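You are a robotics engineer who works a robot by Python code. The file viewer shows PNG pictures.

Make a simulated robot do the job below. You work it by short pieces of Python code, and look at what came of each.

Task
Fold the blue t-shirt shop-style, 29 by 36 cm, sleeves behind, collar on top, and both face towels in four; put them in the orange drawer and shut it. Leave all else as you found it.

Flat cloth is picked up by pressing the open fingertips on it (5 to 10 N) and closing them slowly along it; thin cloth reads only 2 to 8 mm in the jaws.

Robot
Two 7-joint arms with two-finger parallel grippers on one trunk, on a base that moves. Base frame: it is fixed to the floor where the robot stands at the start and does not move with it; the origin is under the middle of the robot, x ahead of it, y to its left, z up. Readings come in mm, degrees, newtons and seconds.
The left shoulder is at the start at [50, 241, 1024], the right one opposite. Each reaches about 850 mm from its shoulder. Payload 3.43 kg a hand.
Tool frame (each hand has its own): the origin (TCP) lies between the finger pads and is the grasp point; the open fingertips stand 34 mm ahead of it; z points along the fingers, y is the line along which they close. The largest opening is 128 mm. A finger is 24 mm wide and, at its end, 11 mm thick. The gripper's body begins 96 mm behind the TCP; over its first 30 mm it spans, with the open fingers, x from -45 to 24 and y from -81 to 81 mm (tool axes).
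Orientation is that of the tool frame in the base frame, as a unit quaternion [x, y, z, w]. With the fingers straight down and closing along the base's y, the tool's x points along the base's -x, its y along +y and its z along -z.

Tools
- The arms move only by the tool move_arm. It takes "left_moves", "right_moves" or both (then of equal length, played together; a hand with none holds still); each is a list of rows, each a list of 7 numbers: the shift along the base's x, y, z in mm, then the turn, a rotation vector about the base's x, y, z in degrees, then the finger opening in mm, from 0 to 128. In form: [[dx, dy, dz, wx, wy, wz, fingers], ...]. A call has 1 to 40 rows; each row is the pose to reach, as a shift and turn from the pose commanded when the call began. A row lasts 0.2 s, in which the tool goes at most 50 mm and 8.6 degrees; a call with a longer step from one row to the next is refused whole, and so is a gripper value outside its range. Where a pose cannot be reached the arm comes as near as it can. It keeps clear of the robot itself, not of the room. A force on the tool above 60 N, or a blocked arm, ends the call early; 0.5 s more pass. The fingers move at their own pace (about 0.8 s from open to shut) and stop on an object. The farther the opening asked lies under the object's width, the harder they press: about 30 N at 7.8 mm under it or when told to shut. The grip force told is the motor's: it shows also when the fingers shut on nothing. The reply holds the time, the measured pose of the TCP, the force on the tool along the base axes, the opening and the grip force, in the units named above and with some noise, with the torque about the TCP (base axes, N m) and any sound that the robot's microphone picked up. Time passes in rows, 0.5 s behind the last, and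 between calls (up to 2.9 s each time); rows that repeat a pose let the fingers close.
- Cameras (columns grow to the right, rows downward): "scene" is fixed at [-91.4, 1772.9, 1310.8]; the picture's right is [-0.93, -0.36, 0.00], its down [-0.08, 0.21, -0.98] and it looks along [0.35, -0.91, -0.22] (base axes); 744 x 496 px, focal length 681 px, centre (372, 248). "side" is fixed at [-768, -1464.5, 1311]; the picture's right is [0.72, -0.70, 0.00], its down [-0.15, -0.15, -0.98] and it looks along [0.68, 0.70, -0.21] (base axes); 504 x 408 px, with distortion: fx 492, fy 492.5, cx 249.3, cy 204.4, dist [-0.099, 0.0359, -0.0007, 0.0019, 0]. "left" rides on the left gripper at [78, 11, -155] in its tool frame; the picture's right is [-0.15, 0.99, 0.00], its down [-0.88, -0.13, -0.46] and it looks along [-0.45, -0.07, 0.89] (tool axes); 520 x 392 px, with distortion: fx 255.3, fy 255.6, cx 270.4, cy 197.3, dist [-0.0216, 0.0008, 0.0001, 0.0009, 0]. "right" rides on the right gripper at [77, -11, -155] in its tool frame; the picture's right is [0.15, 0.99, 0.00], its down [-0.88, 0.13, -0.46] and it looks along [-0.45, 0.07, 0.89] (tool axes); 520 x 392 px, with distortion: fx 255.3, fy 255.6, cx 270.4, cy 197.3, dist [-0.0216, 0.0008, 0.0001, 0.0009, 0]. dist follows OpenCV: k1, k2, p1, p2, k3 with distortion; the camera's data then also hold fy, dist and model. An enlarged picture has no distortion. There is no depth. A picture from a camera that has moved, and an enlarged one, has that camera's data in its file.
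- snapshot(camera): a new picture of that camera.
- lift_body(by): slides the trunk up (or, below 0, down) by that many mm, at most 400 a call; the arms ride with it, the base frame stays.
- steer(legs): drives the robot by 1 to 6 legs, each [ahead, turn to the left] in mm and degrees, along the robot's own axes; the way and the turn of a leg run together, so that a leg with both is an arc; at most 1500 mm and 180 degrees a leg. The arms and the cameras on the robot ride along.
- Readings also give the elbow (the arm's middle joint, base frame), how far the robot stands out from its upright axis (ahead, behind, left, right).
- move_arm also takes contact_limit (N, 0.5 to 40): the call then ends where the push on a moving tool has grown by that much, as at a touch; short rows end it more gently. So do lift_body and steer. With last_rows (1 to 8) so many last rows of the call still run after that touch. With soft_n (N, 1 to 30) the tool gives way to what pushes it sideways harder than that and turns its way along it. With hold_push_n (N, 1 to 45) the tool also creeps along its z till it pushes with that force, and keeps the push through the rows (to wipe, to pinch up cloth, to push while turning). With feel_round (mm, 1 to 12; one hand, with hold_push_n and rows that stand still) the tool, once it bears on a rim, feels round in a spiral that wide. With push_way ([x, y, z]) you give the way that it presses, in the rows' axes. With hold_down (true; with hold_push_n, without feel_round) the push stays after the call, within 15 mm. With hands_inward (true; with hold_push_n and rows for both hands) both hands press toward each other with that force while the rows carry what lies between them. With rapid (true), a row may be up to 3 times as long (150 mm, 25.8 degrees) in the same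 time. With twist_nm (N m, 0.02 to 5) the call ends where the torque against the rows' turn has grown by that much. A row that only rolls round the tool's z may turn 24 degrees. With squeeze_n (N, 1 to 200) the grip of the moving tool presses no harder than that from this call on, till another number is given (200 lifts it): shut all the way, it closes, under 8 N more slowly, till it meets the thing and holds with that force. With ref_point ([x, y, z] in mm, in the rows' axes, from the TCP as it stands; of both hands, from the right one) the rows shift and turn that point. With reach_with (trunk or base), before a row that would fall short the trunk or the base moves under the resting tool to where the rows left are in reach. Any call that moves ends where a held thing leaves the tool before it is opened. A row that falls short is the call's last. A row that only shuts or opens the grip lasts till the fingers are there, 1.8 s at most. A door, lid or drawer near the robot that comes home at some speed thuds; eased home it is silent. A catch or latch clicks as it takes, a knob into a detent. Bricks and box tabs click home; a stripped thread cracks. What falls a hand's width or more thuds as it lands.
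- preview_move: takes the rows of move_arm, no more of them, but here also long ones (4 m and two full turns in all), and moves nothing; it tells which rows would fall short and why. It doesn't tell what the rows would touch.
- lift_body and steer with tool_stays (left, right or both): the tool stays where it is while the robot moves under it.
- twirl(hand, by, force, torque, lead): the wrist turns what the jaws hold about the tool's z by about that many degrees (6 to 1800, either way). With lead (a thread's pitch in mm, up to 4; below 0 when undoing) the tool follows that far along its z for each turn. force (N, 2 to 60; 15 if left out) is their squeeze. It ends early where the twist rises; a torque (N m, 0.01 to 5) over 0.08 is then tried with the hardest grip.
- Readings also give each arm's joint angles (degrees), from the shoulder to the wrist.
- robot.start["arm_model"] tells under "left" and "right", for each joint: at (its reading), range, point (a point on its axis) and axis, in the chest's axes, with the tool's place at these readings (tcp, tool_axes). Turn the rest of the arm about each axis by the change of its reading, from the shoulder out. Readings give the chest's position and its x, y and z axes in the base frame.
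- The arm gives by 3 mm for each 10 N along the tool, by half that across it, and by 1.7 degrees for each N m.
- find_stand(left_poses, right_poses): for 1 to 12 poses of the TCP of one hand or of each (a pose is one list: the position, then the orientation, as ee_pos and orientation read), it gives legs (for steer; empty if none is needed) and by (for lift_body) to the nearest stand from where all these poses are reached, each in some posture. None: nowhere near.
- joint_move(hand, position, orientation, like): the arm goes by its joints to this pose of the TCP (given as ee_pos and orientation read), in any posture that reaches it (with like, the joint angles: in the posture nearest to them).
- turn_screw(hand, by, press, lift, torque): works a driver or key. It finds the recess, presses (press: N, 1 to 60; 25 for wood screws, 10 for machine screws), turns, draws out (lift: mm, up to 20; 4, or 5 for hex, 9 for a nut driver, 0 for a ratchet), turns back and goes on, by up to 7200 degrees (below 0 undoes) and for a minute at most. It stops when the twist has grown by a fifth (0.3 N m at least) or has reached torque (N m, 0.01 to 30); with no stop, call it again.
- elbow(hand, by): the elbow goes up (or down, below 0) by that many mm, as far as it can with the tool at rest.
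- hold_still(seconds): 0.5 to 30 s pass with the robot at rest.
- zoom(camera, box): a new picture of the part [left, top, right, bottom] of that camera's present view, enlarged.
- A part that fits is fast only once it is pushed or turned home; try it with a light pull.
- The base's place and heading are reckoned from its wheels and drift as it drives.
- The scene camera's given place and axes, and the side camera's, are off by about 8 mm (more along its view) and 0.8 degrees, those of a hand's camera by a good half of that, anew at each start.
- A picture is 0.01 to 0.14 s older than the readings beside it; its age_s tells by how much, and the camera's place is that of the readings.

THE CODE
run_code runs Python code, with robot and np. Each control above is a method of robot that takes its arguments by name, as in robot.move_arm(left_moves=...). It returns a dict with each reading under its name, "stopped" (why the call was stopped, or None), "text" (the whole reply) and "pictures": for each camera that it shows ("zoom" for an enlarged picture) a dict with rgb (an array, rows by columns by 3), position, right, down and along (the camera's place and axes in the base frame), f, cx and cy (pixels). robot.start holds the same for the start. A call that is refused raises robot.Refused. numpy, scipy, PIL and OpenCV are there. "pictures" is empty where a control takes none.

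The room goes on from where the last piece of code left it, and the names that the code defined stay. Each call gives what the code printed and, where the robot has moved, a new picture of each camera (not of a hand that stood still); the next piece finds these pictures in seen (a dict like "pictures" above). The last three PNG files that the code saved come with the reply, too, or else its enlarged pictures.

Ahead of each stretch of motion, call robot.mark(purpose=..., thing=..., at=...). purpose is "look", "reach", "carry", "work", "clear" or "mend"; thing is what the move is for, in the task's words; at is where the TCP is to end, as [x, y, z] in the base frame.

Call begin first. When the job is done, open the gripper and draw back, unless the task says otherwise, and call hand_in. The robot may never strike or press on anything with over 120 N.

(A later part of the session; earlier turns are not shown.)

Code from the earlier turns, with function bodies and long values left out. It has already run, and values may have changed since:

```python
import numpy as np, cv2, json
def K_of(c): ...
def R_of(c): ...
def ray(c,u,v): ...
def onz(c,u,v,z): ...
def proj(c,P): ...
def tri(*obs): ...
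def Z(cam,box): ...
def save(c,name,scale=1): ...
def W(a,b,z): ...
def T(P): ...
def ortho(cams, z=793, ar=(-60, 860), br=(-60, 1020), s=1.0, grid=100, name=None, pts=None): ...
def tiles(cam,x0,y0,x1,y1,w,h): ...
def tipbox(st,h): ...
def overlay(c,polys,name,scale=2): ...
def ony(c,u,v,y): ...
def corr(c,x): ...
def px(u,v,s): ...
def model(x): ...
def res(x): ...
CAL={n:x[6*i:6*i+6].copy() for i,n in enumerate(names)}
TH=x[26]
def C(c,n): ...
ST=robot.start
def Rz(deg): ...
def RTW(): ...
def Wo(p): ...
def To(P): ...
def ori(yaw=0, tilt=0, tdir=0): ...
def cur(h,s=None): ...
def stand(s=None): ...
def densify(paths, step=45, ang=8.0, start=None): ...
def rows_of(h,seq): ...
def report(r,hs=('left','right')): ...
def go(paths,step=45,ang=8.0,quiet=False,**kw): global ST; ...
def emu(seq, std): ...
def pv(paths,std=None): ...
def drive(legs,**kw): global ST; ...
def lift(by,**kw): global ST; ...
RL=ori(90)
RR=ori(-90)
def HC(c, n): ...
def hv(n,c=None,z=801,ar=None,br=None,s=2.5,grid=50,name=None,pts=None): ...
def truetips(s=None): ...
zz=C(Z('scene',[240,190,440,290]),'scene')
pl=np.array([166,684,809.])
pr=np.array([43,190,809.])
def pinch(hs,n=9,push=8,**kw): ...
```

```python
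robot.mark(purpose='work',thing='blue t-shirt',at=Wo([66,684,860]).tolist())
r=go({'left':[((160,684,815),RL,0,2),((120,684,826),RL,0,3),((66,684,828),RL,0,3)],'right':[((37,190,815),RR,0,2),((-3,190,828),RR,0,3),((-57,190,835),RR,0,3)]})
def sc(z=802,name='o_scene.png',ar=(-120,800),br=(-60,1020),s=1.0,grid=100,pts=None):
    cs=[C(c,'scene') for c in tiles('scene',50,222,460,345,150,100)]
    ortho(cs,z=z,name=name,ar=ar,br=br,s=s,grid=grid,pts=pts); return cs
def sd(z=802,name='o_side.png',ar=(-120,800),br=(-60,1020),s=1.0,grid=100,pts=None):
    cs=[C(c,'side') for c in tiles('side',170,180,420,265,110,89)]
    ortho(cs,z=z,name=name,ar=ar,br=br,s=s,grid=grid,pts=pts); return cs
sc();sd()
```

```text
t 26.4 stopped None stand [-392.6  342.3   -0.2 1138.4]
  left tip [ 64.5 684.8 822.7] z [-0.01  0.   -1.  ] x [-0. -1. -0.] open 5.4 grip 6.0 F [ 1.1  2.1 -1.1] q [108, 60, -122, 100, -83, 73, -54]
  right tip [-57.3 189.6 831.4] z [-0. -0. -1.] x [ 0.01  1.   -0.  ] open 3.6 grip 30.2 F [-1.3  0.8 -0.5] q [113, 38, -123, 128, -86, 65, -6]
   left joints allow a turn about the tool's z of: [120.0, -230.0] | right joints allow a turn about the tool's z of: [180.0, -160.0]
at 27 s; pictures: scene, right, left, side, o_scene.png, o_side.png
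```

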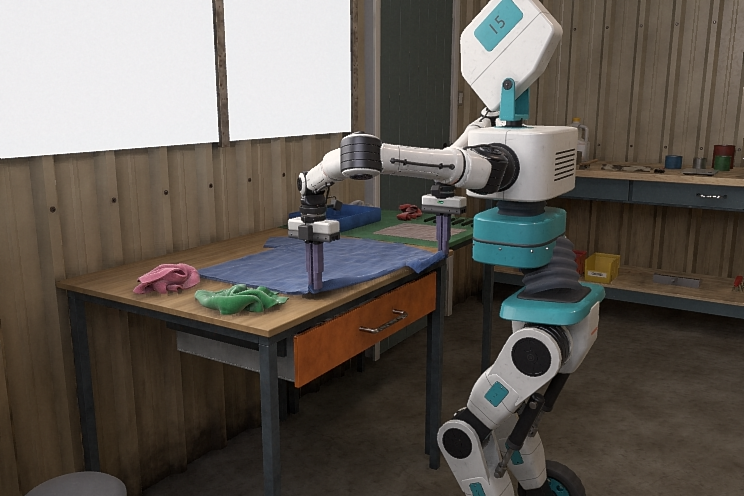

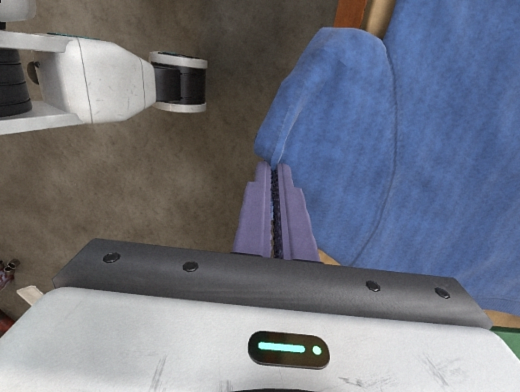

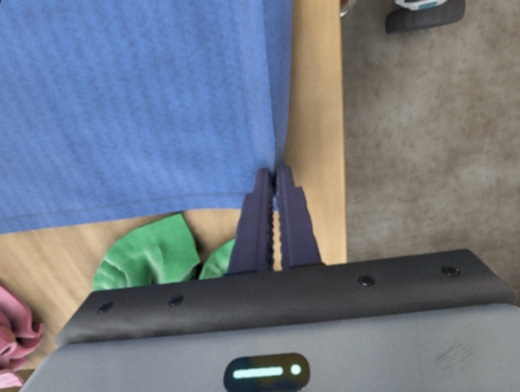

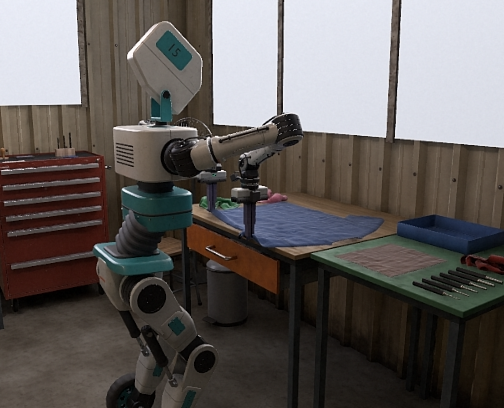

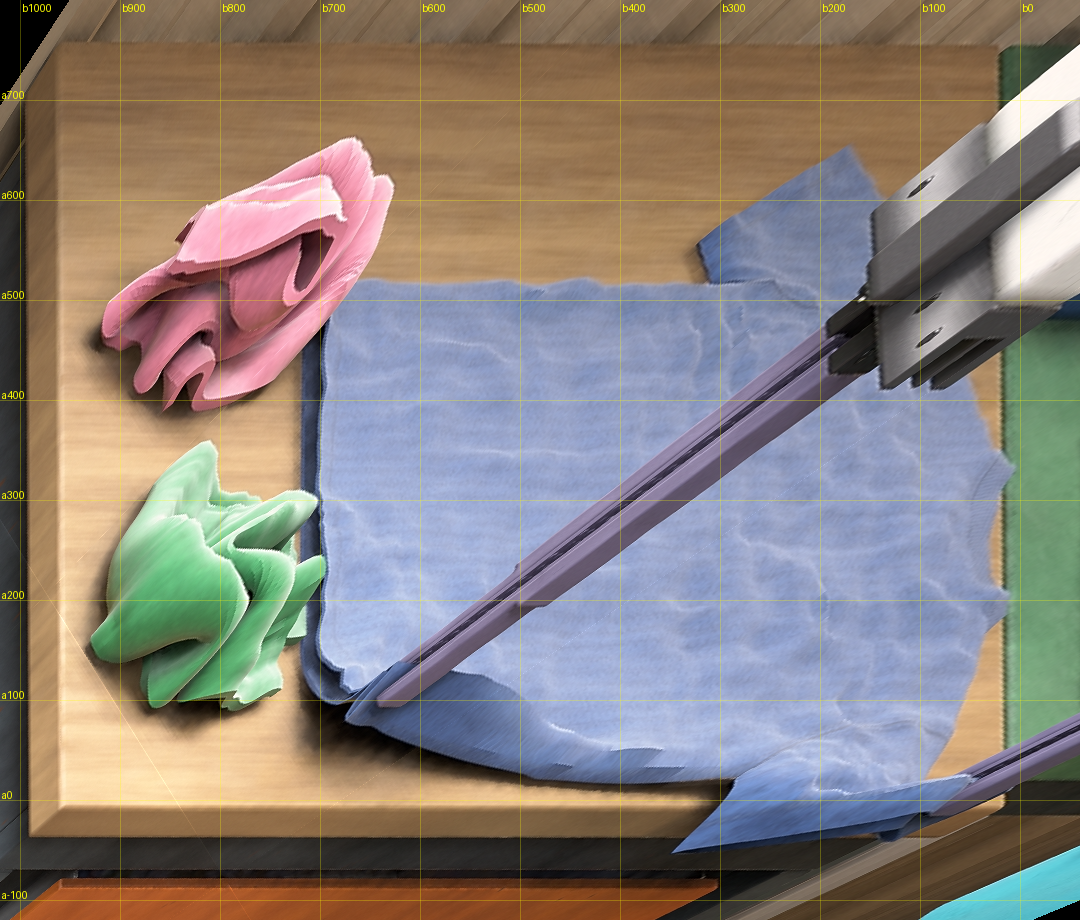

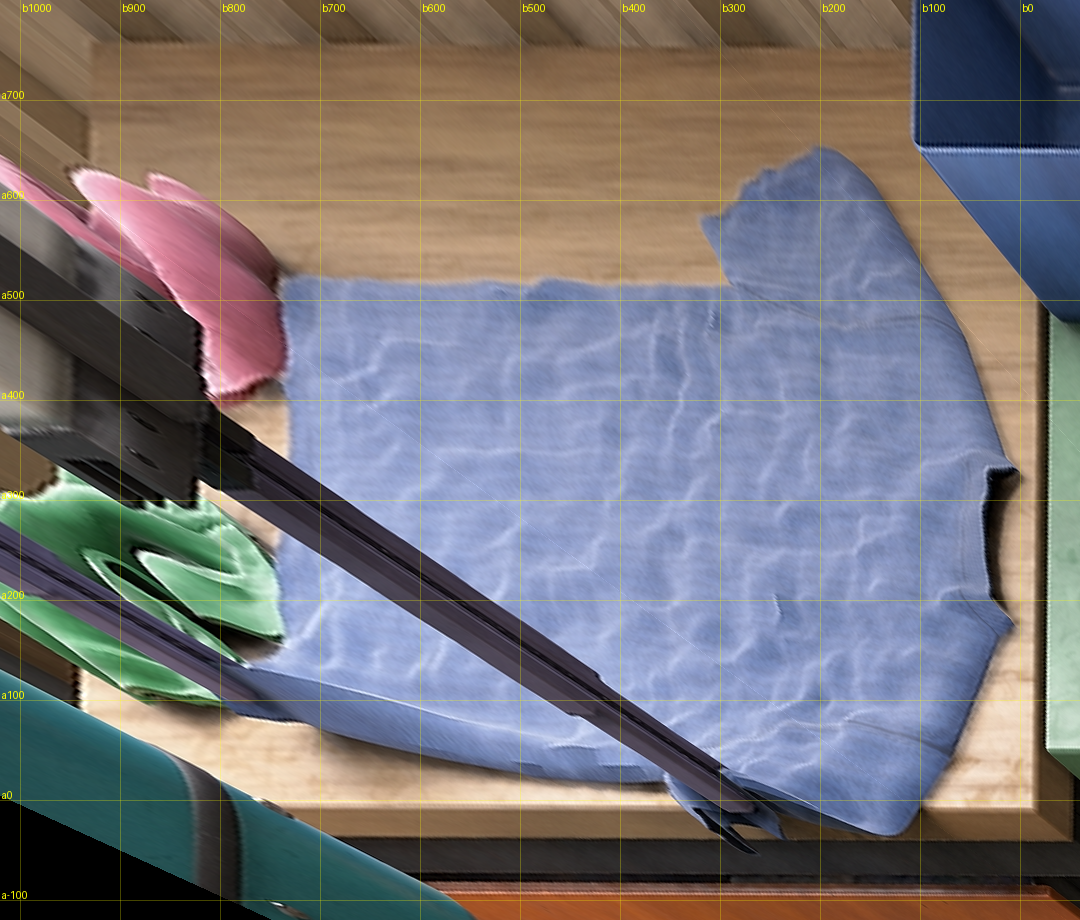

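```python
robot.mark(purpose='work',thing='blue t-shirt',at=Wo([60,686,920]).tolist())
r=go({'left':[((-19,685,826),RL,0,4),((-12,685,842),RL,0,2),((15,686,868),RL,0,2),((60,686,888),RL,0,3)],
      'right':[((-130,190,832),RR,0,4),((-105,190,885),RR,0,2),((-40,190,950),RR,0,2),((55,188,985),RR,0,3)]})
sc();sd()
```

```text
t 29.4 stopped None stand [-392.5  342.3   -0.2 1137.8]
  left tip [ 59.1 686.3 887.7] z [ 0. -0. -1.] x [ 0. -1.  0.] open 5.4 grip 6.7 F [-1.1  1.7 -2.3] q [115, 62, -119, 102, -80, 82, -53]
  right tip [ 55.1 187.9 984.7] z [-0.01 -0.   -1.  ] x [-0.  1. -0.] open 3.6 grip 29.3 F [-1.8 -0.6 -0.5] q [122, 34, -111, 100, -64, 85, -31]
   left joints allow a turn about the tool's z of: [120.0, -230.0] | right joints allow a turn about the tool's z of: [220.0, -140.0]
at 30 s; pictures: scene, right, left, side, o_scene.png, o_side.png
```

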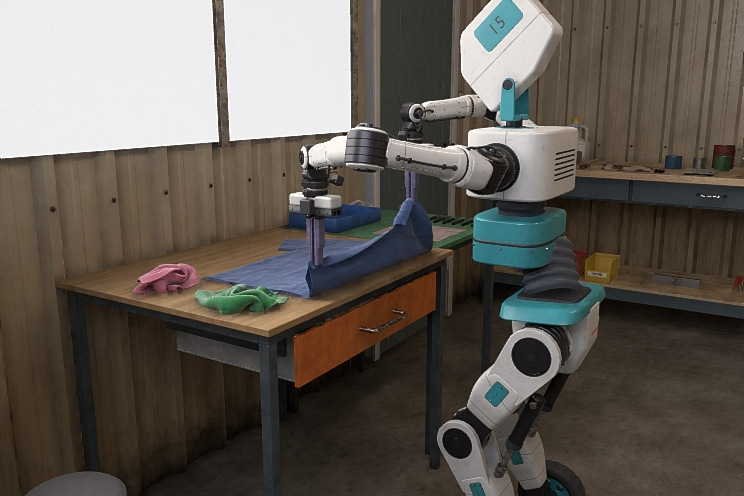

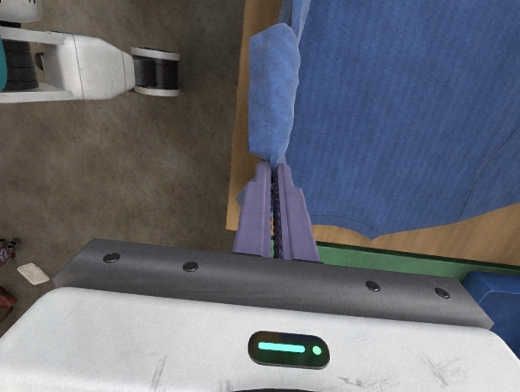

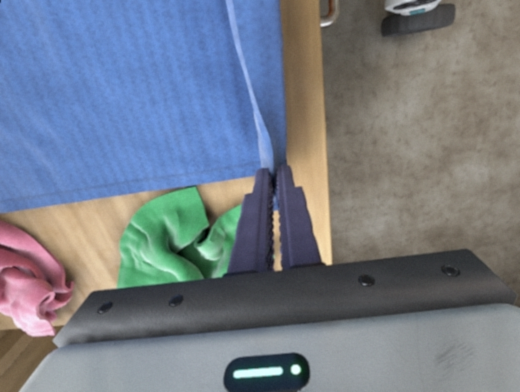

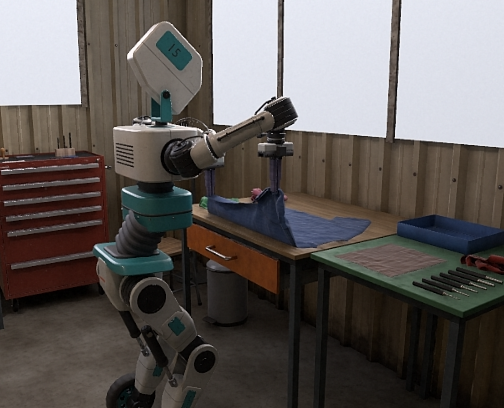

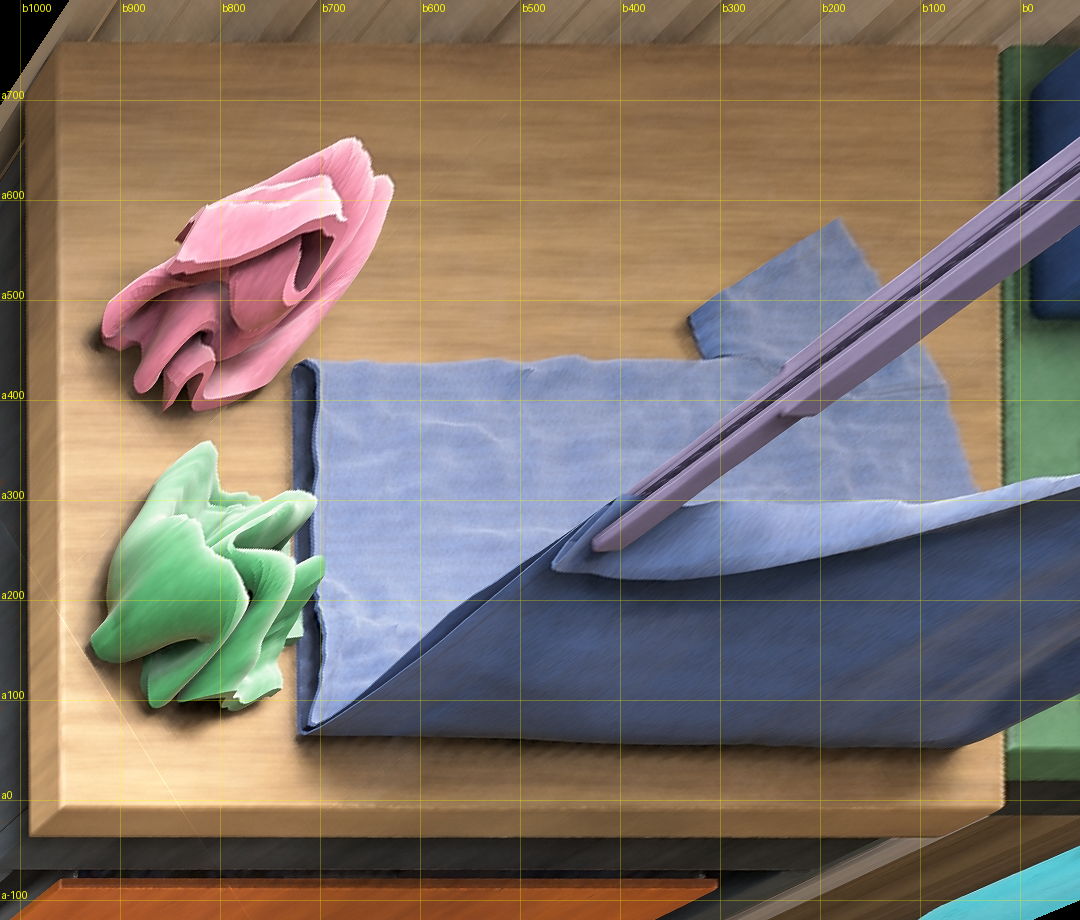

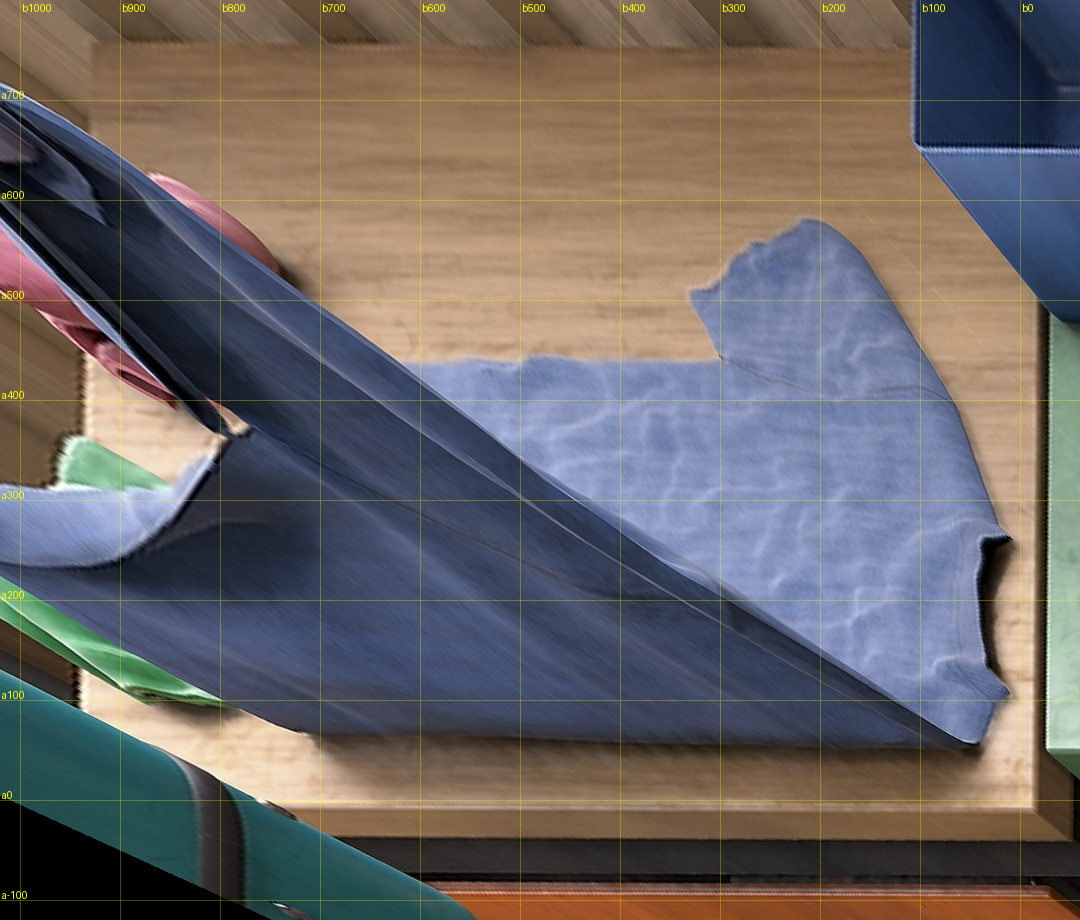

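```python
robot.mark(purpose='work',thing='blue t-shirt',at=Wo([100,686,846]).tolist())
r=go({'left':[((72,686,868),RL,0,2),((86,686,848),RL,0,2),((97,686,826),RL,0,2),((100,686,812),RL,0,2)],
      'right':[((110,188,952),RR,0,2),((165,189,908),RR,0,2),((202,190,850),RR,0,2),((211,190,812),RR,0,2)]})
sc(z=806);sd(z=806)
```

```text
t 32.5 stopped None stand [-392.6  342.3   -0.2 1138.2]
  left tip [100.1 686.3 812.1] z [ 0.01  0.   -1.  ] x [-0.01 -1.   -0.  ] open 5.4 grip 6.4 F [-1.4  2.2 -0.2] q [104, 55, -119, 91, -83, 71, -57]
  right tip [210.1 190.2 812.7] z [ 0.01 -0.   -1.  ] x [-0.  1. -0.] open 3.6 grip 30.3 F [-1.8 -0.9  0.5] q [96, 15, -115, 55, -72, 74, -54]
   left joints allow a turn about the tool's z of: [110.0, -230.0] | right joints allow a turn about the tool's z of: [230.0, -110.0]
at 33 s; pictures: scene, right, left, side, o_scene.png, o_side.png
```

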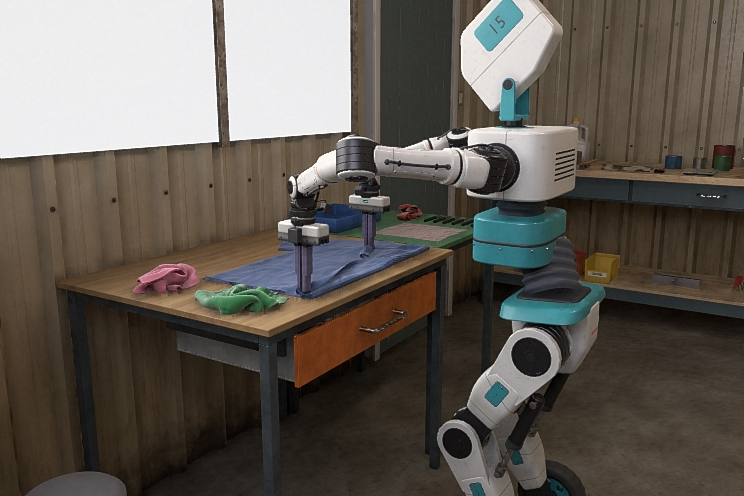

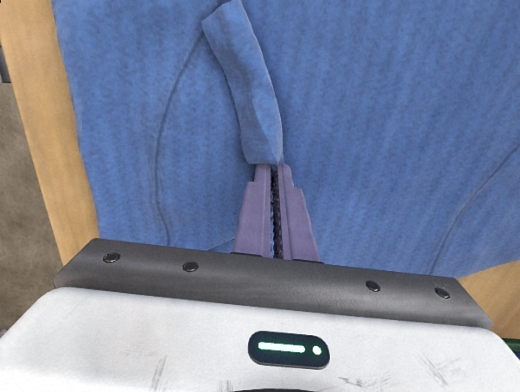

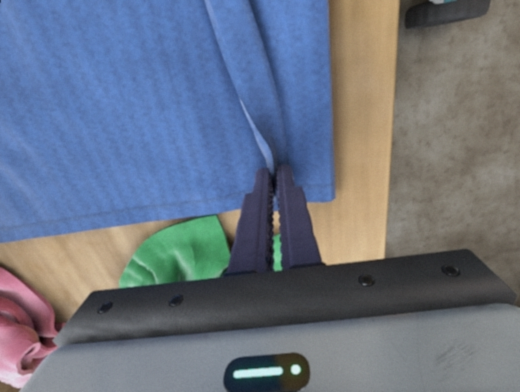

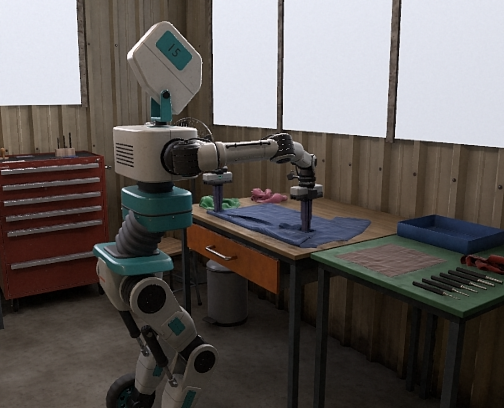

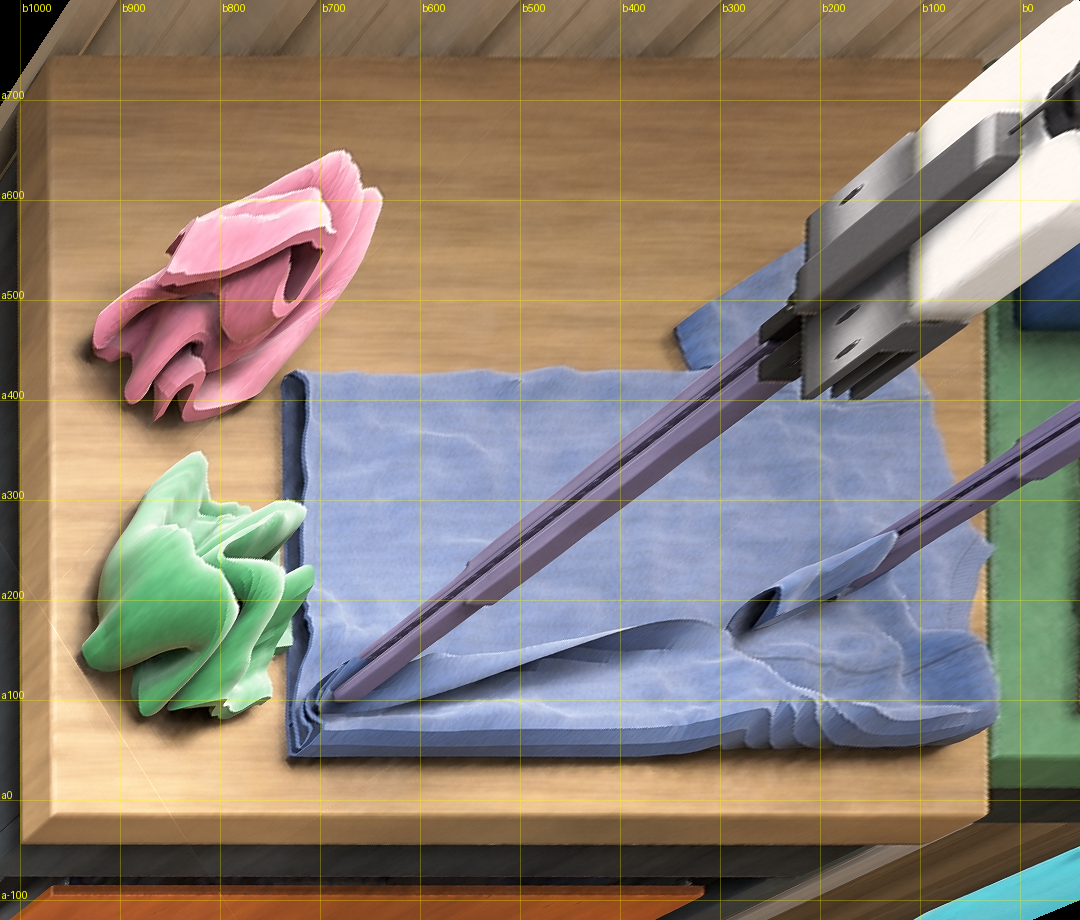

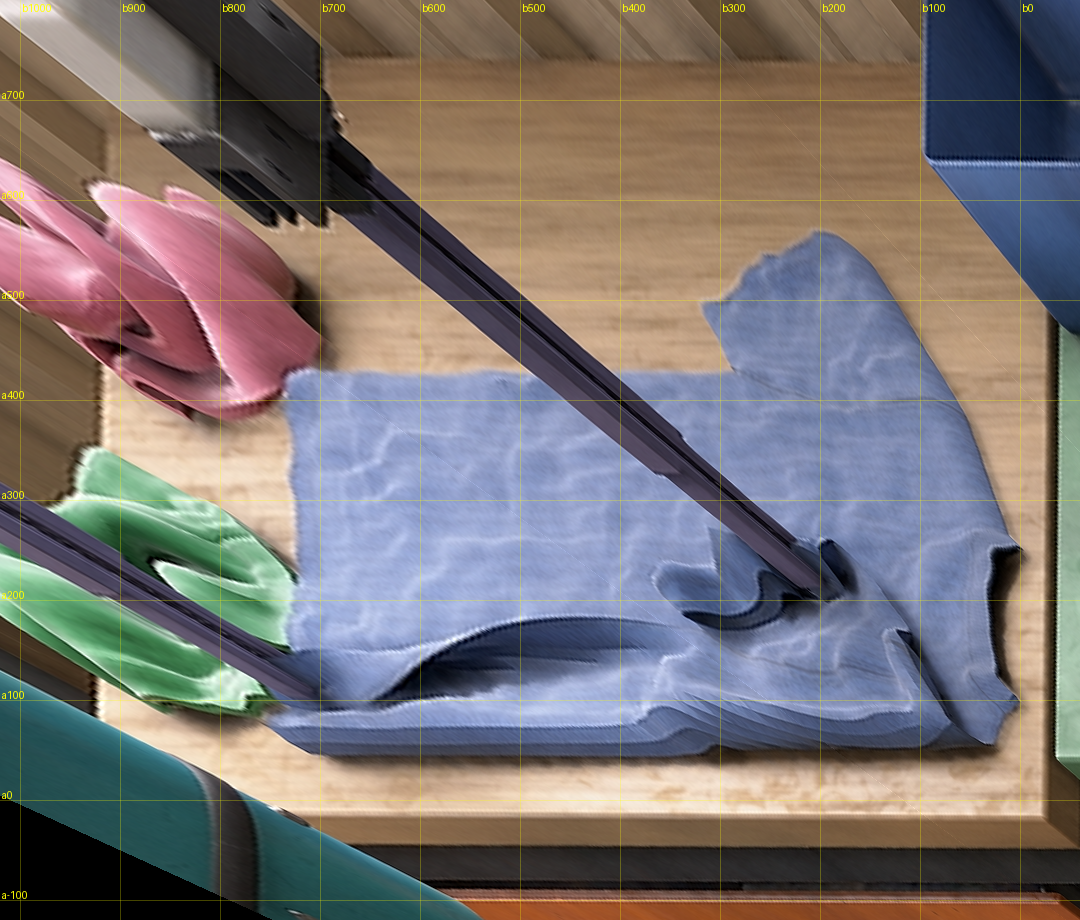

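```python
hv('left',z=805,ar=(-40,330),br=(480,860));hv('right',z=805,ar=(-40,330),br=(20,400))
zc_=Z('scene',[250,235,450,310]); save(zc_,'a.png',1.5)
```

```text
at 33 s; pictures: left.png, right.png, a.png
```

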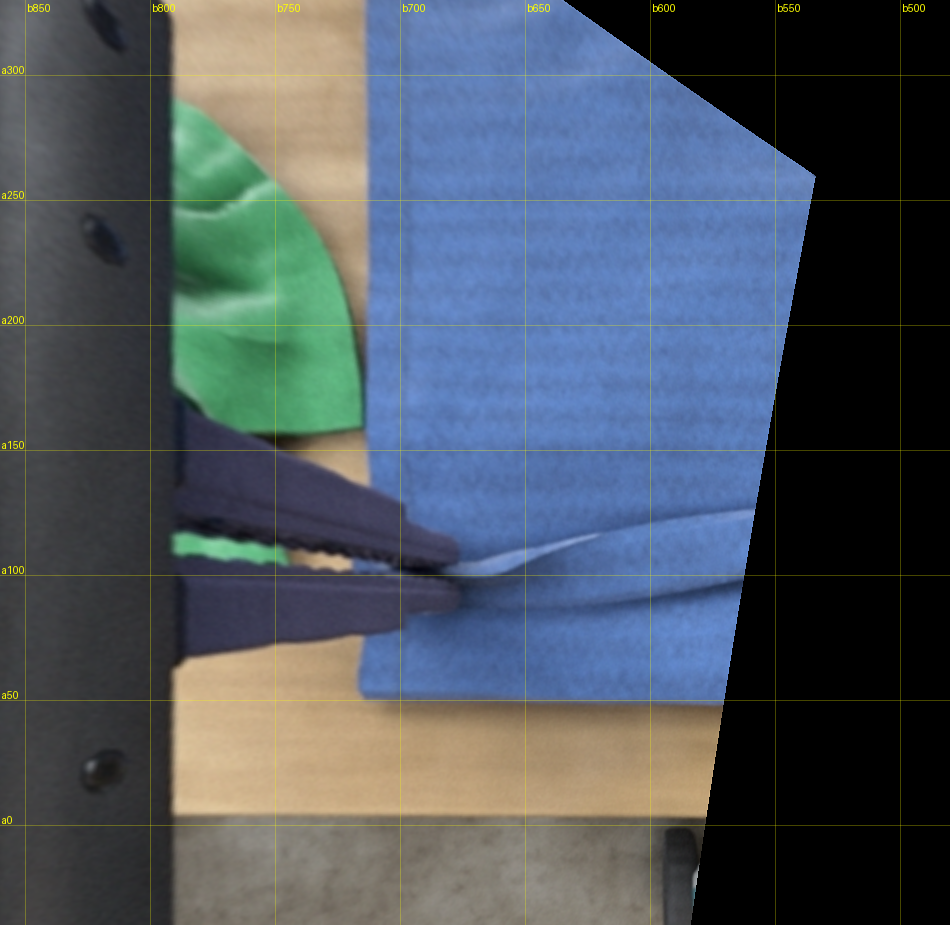

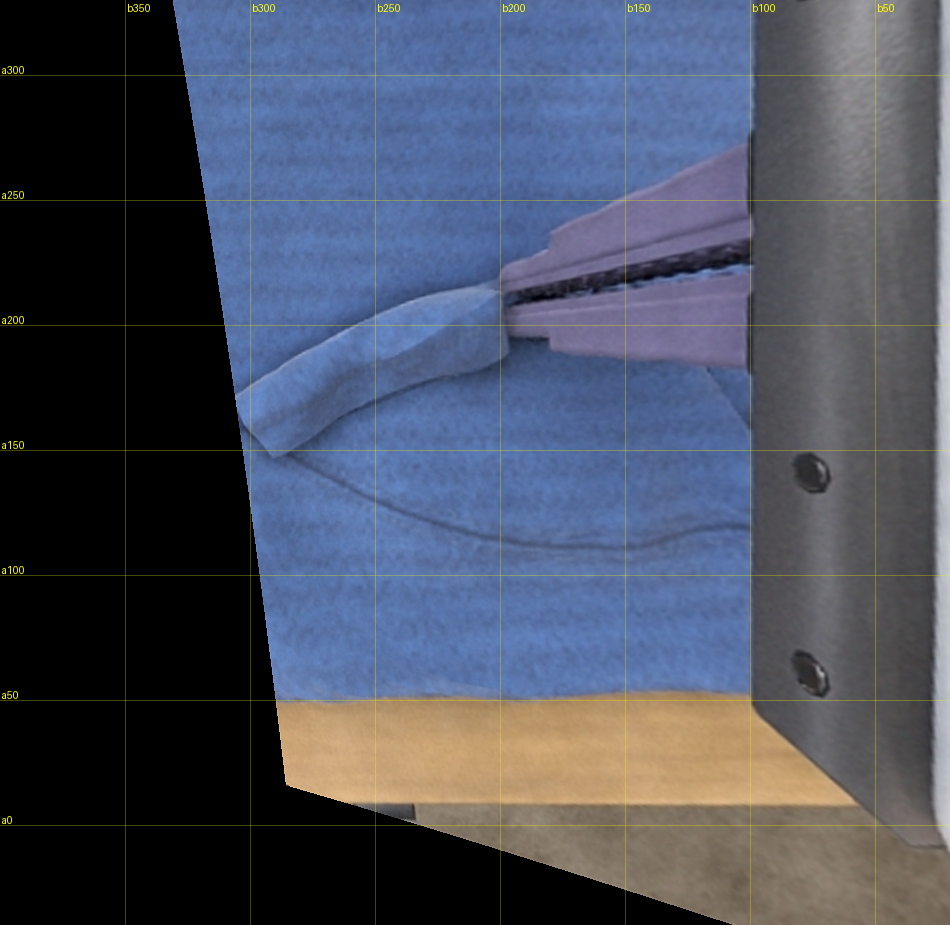

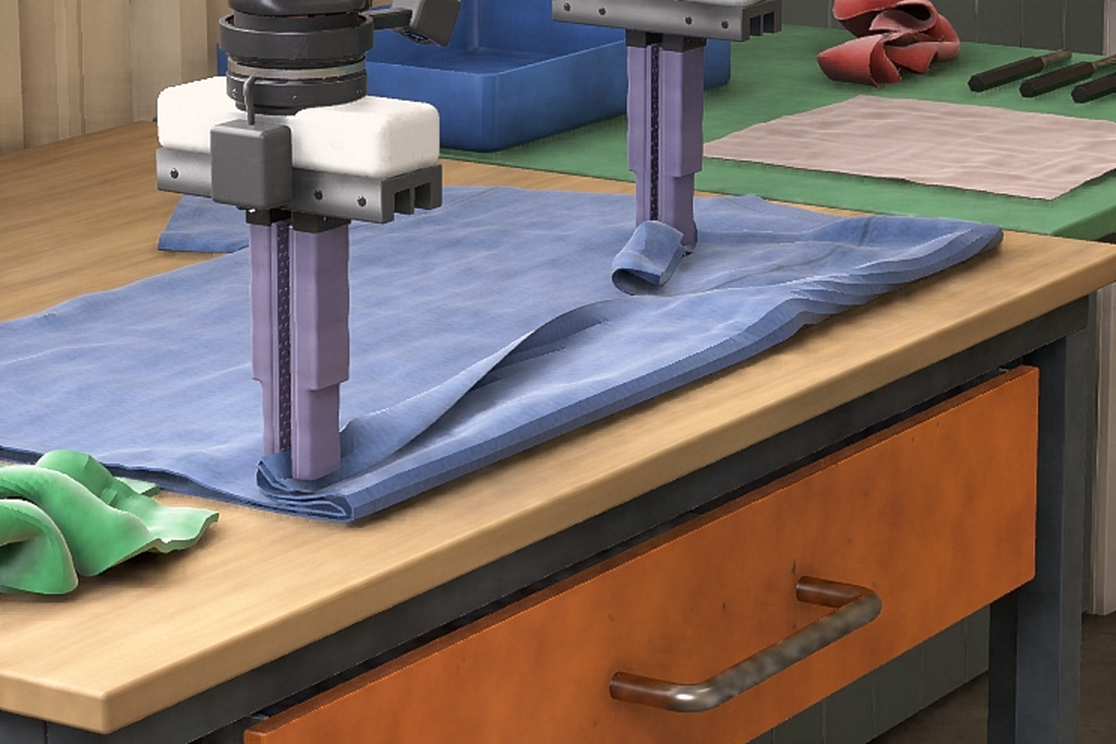

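```python
robot.mark(purpose='clear',thing='blue t-shirt',at=Wo([165,686,900]).tolist())
RRt=ori(-90,8,0)
r=go({'left':[((102,686,811),RL,26,2),((110,686,810),RL,26,2),((160,686,809),RL,26,4),((175,686,870),RL,46,2)],
      'right':[((212,190,811),RR,26,2),((220,190,810.5),RR,26,2),((275,190,812),RRt,26,4),((275,190,875),RRt,46,2)]})
sd(z=803); zc_=Z('scene',[200,225,450,310]); save(zc_,'a.png',1.5)
```

```text
t 35.2 stopped None stand [-392.5  342.3   -0.2 1139.1]
  left tip [174.6 685.3 869.9] z [-0. -0. -1.] x [ 0. -1.  0.] open 46.2 grip 0.1 F [-3.   3.4 -2.9] q [104, 43, -115, 68, -75, 80, -68]
  right tip [275.6 189.4 874.4] z [ 0.14  0.   -0.99] x [-0.  1.  0.] open 45.6 grip 0.0 F [-0.9  0.2 -0.1] q [98, 9, -112, 40, -73, 76, -62]
   left joints allow a turn about the tool's z of: [100.0, -240.0] | right joints allow a turn about the tool's z of: [240.0, -110.0]
at 35 s; pictures: scene, right, left, side, o_side.png, a.png
```

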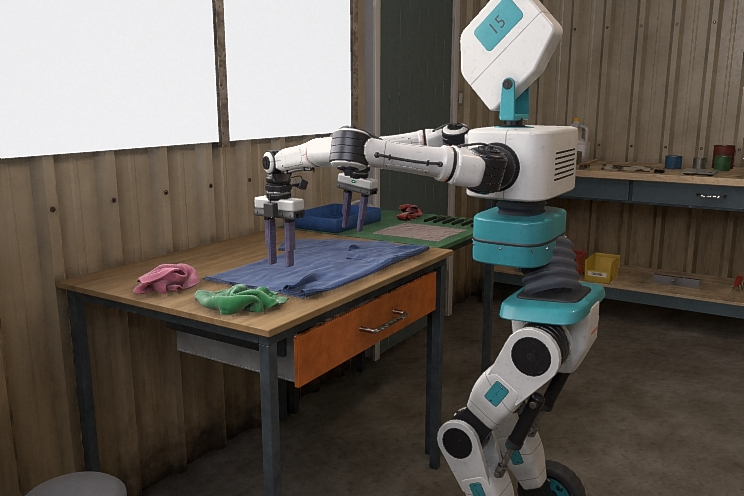

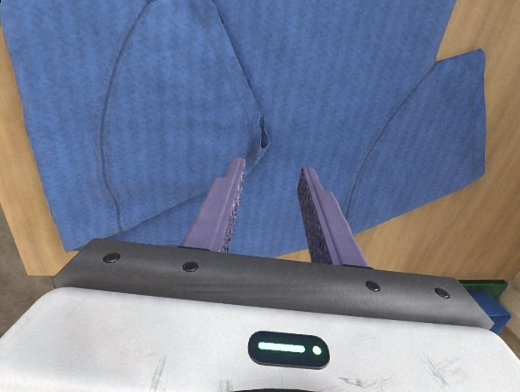

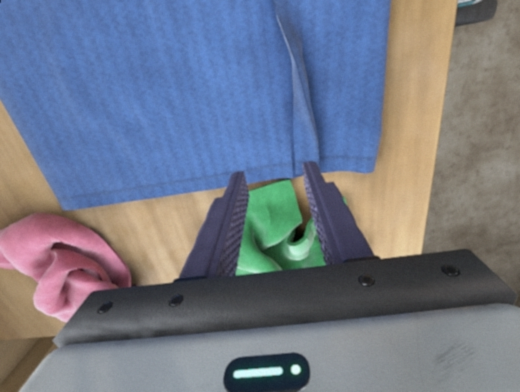

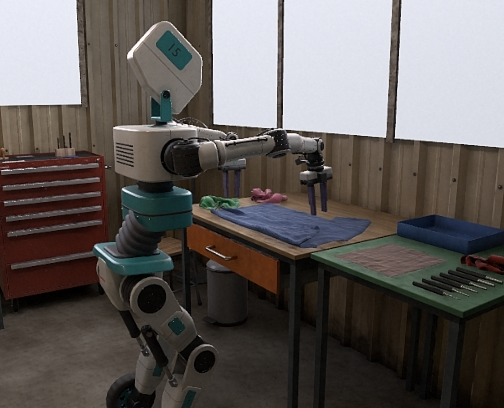

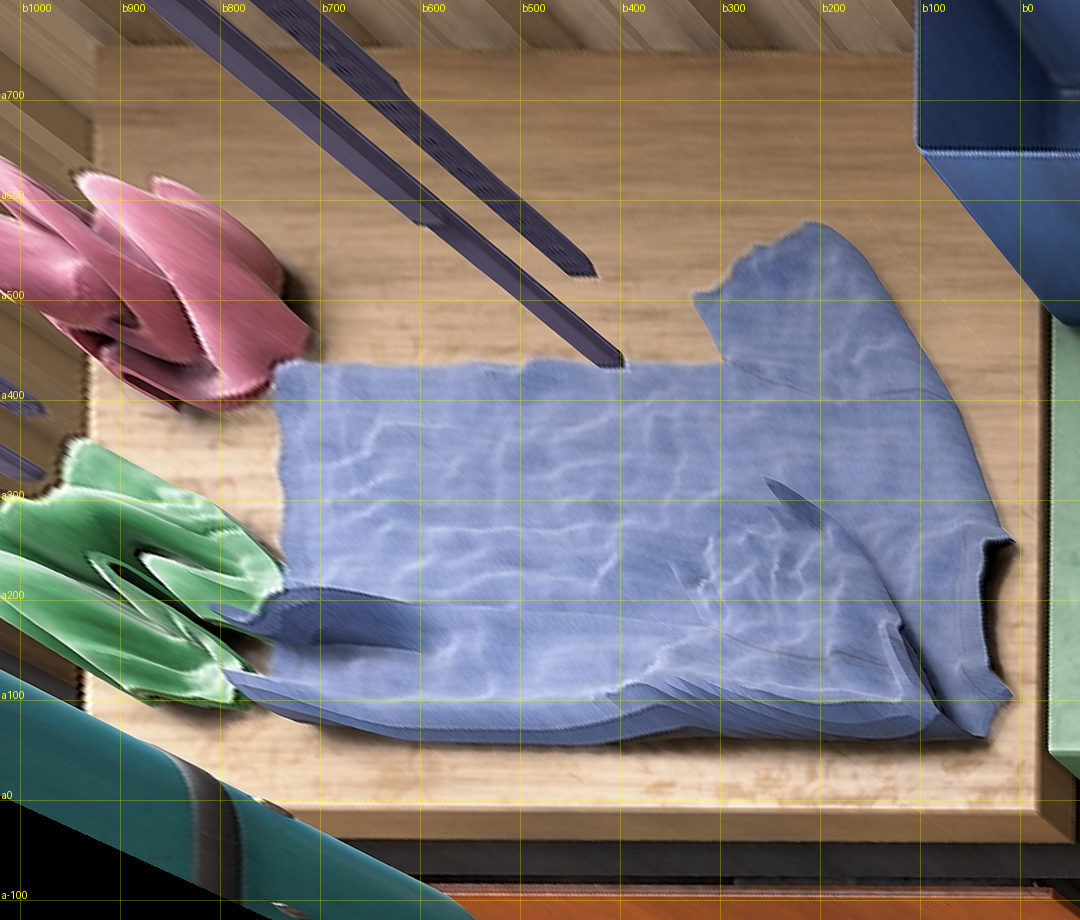

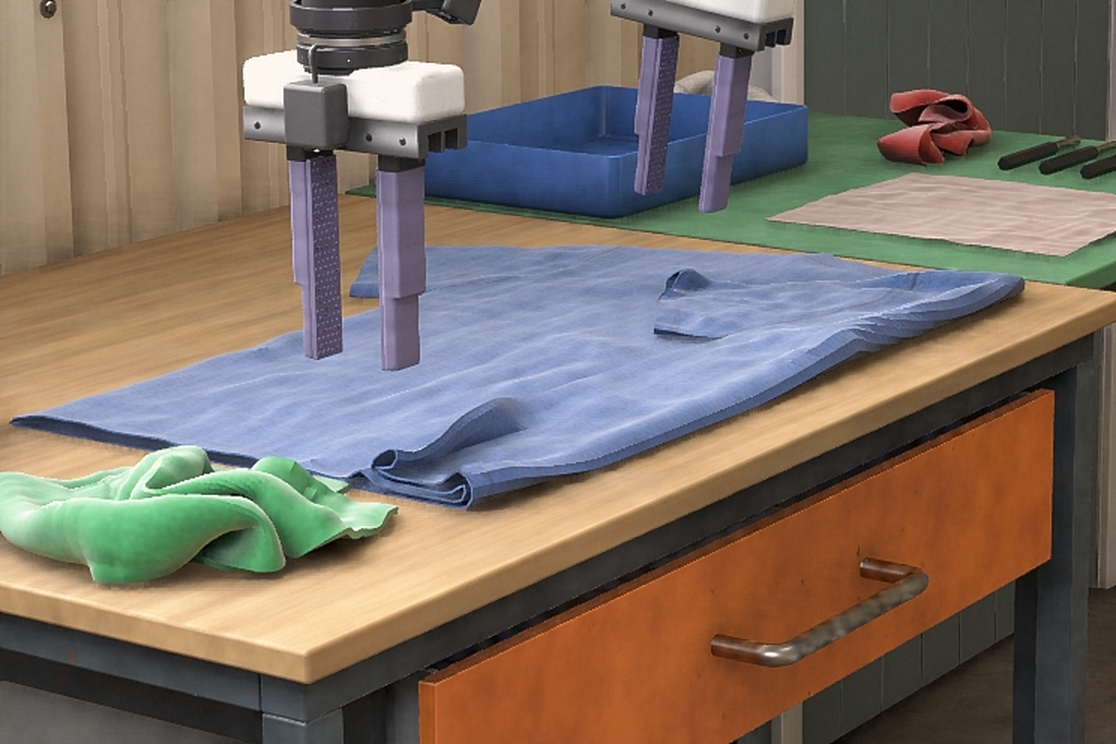

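```python
hv('left',z=805,ar=(-40,480),br=(480,860),s=2);hv('right',z=803,ar=(-40,620),br=(-20,400),s=1.6)
```

```text
at 35 s; pictures: left.png, right.png
```

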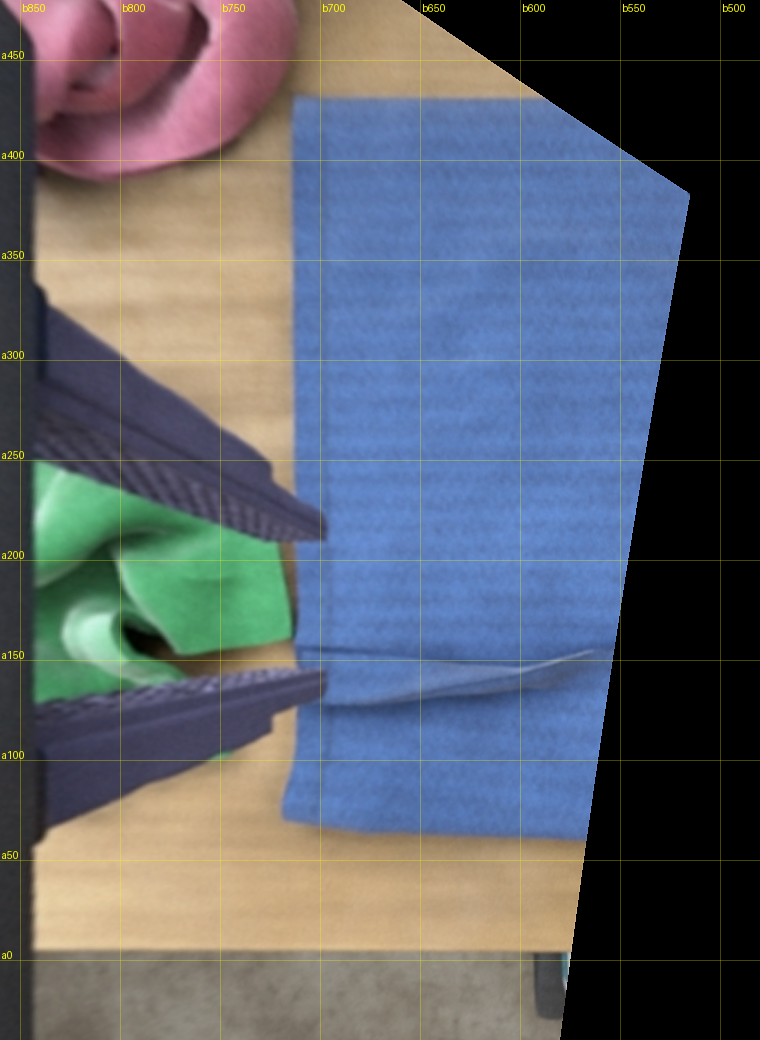

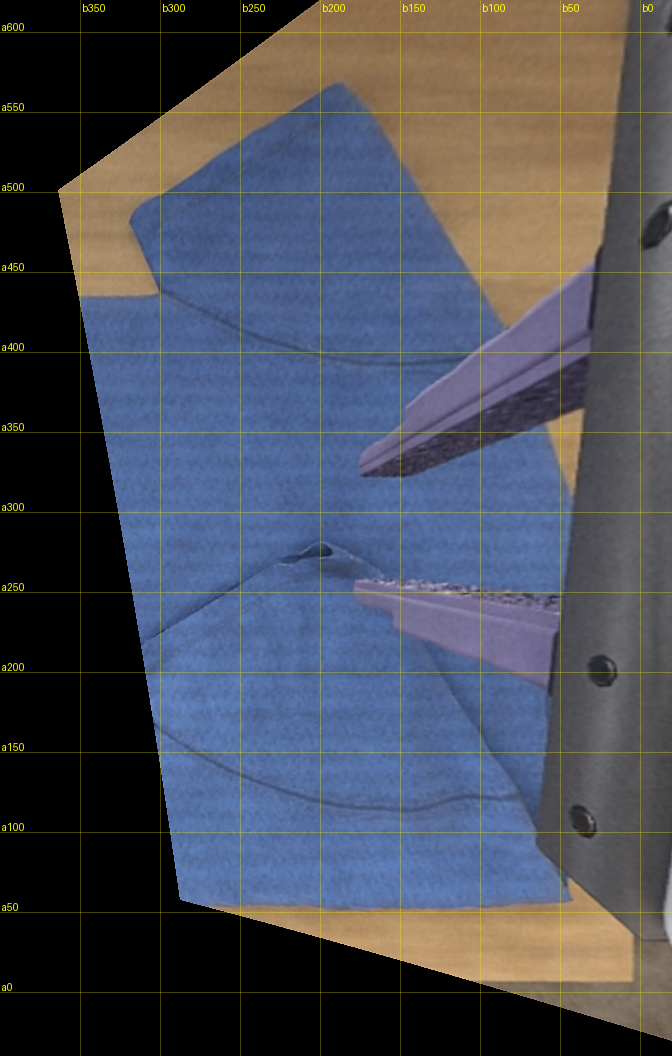

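```python
ze=C(Z('scene',[380,200,680,496]),'scene')
polys=[]
a0,b0,_,_=stand()
for dx in(0,50,100,150):
    polys.append(np.array([W(a0+dx,b0+200,z) for z in(400,900)]))
for z in(500,618,685,746,797):
    polys.append(np.array([W(a0+dx,b0+200,z) for dx in(-50,200)]))
overlay(ze,polys,'a.png',1.6)
```

```text
at 35 s; pictures: a.png
```

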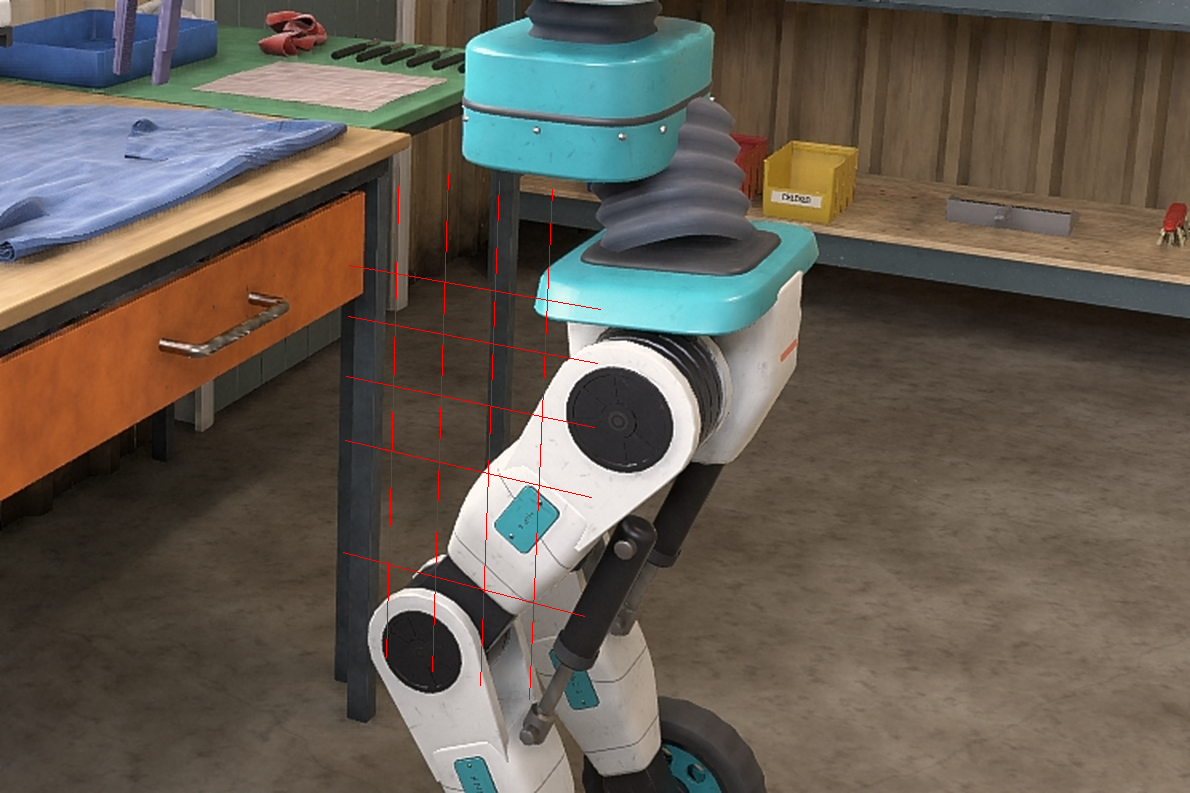

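```python
robot.mark(purpose='reach',thing='blue t-shirt',at=Wo([412,686,870]).tolist())
drive([[288,0]])
r=go({'left':[((412,684,845),RL,32,3)],'right':[((526,192,845),RR,42,3)]})
hv('left',z=803);hv('right',z=802)
zz=C(Z('scene',[200,190,440,290]),'scene'); overlay(zz,truetips(),'a.png',1.5)
```

```text
t 43.3 stopped stopped in leg 1: the robot was blocked (trunk on something outside, left, 0.69 m up); the commanded pose is now the measured one stand [-161.3  337.9    0.1 1139.1]
  left tip [407.2 685.2 869.7] z [-0. -0. -1.] x [ 0. -1.  0.] open 46.2 grip 0.0 F [-1.5  4.  -1.5] q [104, 43, -115, 68, -75, 80, -68]
  right tip [507.1 188.8 874.1] z [ 0.14  0.   -0.99] x [-0.  1.  0.] open 45.6 grip 0.1 F [-0.2 -1.5 -0.7] q [98, 9, -112, 40, -73, 76, -62]
   the trunk leant on something, up to 36 N | stops so far: 1 | stopped in leg 1: the robot was blocked (trunk on something outside, left, 0.69 m up); the commanded pose is now the measured one
t 45.1 stopped None stand [-161.3  337.9    0.1 1139.1]
  left tip [411.2 683.8 853.2] z [ 0. -0. -1.] x [ 0. -1.  0.] open 36.3 grip 0.1 F [-1.2  1.9 -1.3] q [102, 42, -115, 67, -75, 78, -68]
  right tip [515.7 190.1 861.7] z [ 0.08 -0.   -1.  ] x [-0.  1. -0.] open 42.6 grip 0.1 F [-0.2 -0.7 -0.3] q [92, -2, -111, 14, -70, 82, -75]
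   right hand out of reach, approached as far as the arm can: row 2 (row 2: the arm is stretched; short by 9.0 mm and 2.0 degrees) | left joints allow a turn about the tool's z of: [100.0, -240.0] | right joints allow a turn about the tool's z of: [250.0, -100.0] | stops so far: 1
at 45 s; pictures: scene, right, left, side, left.png, right.png, a.png
```

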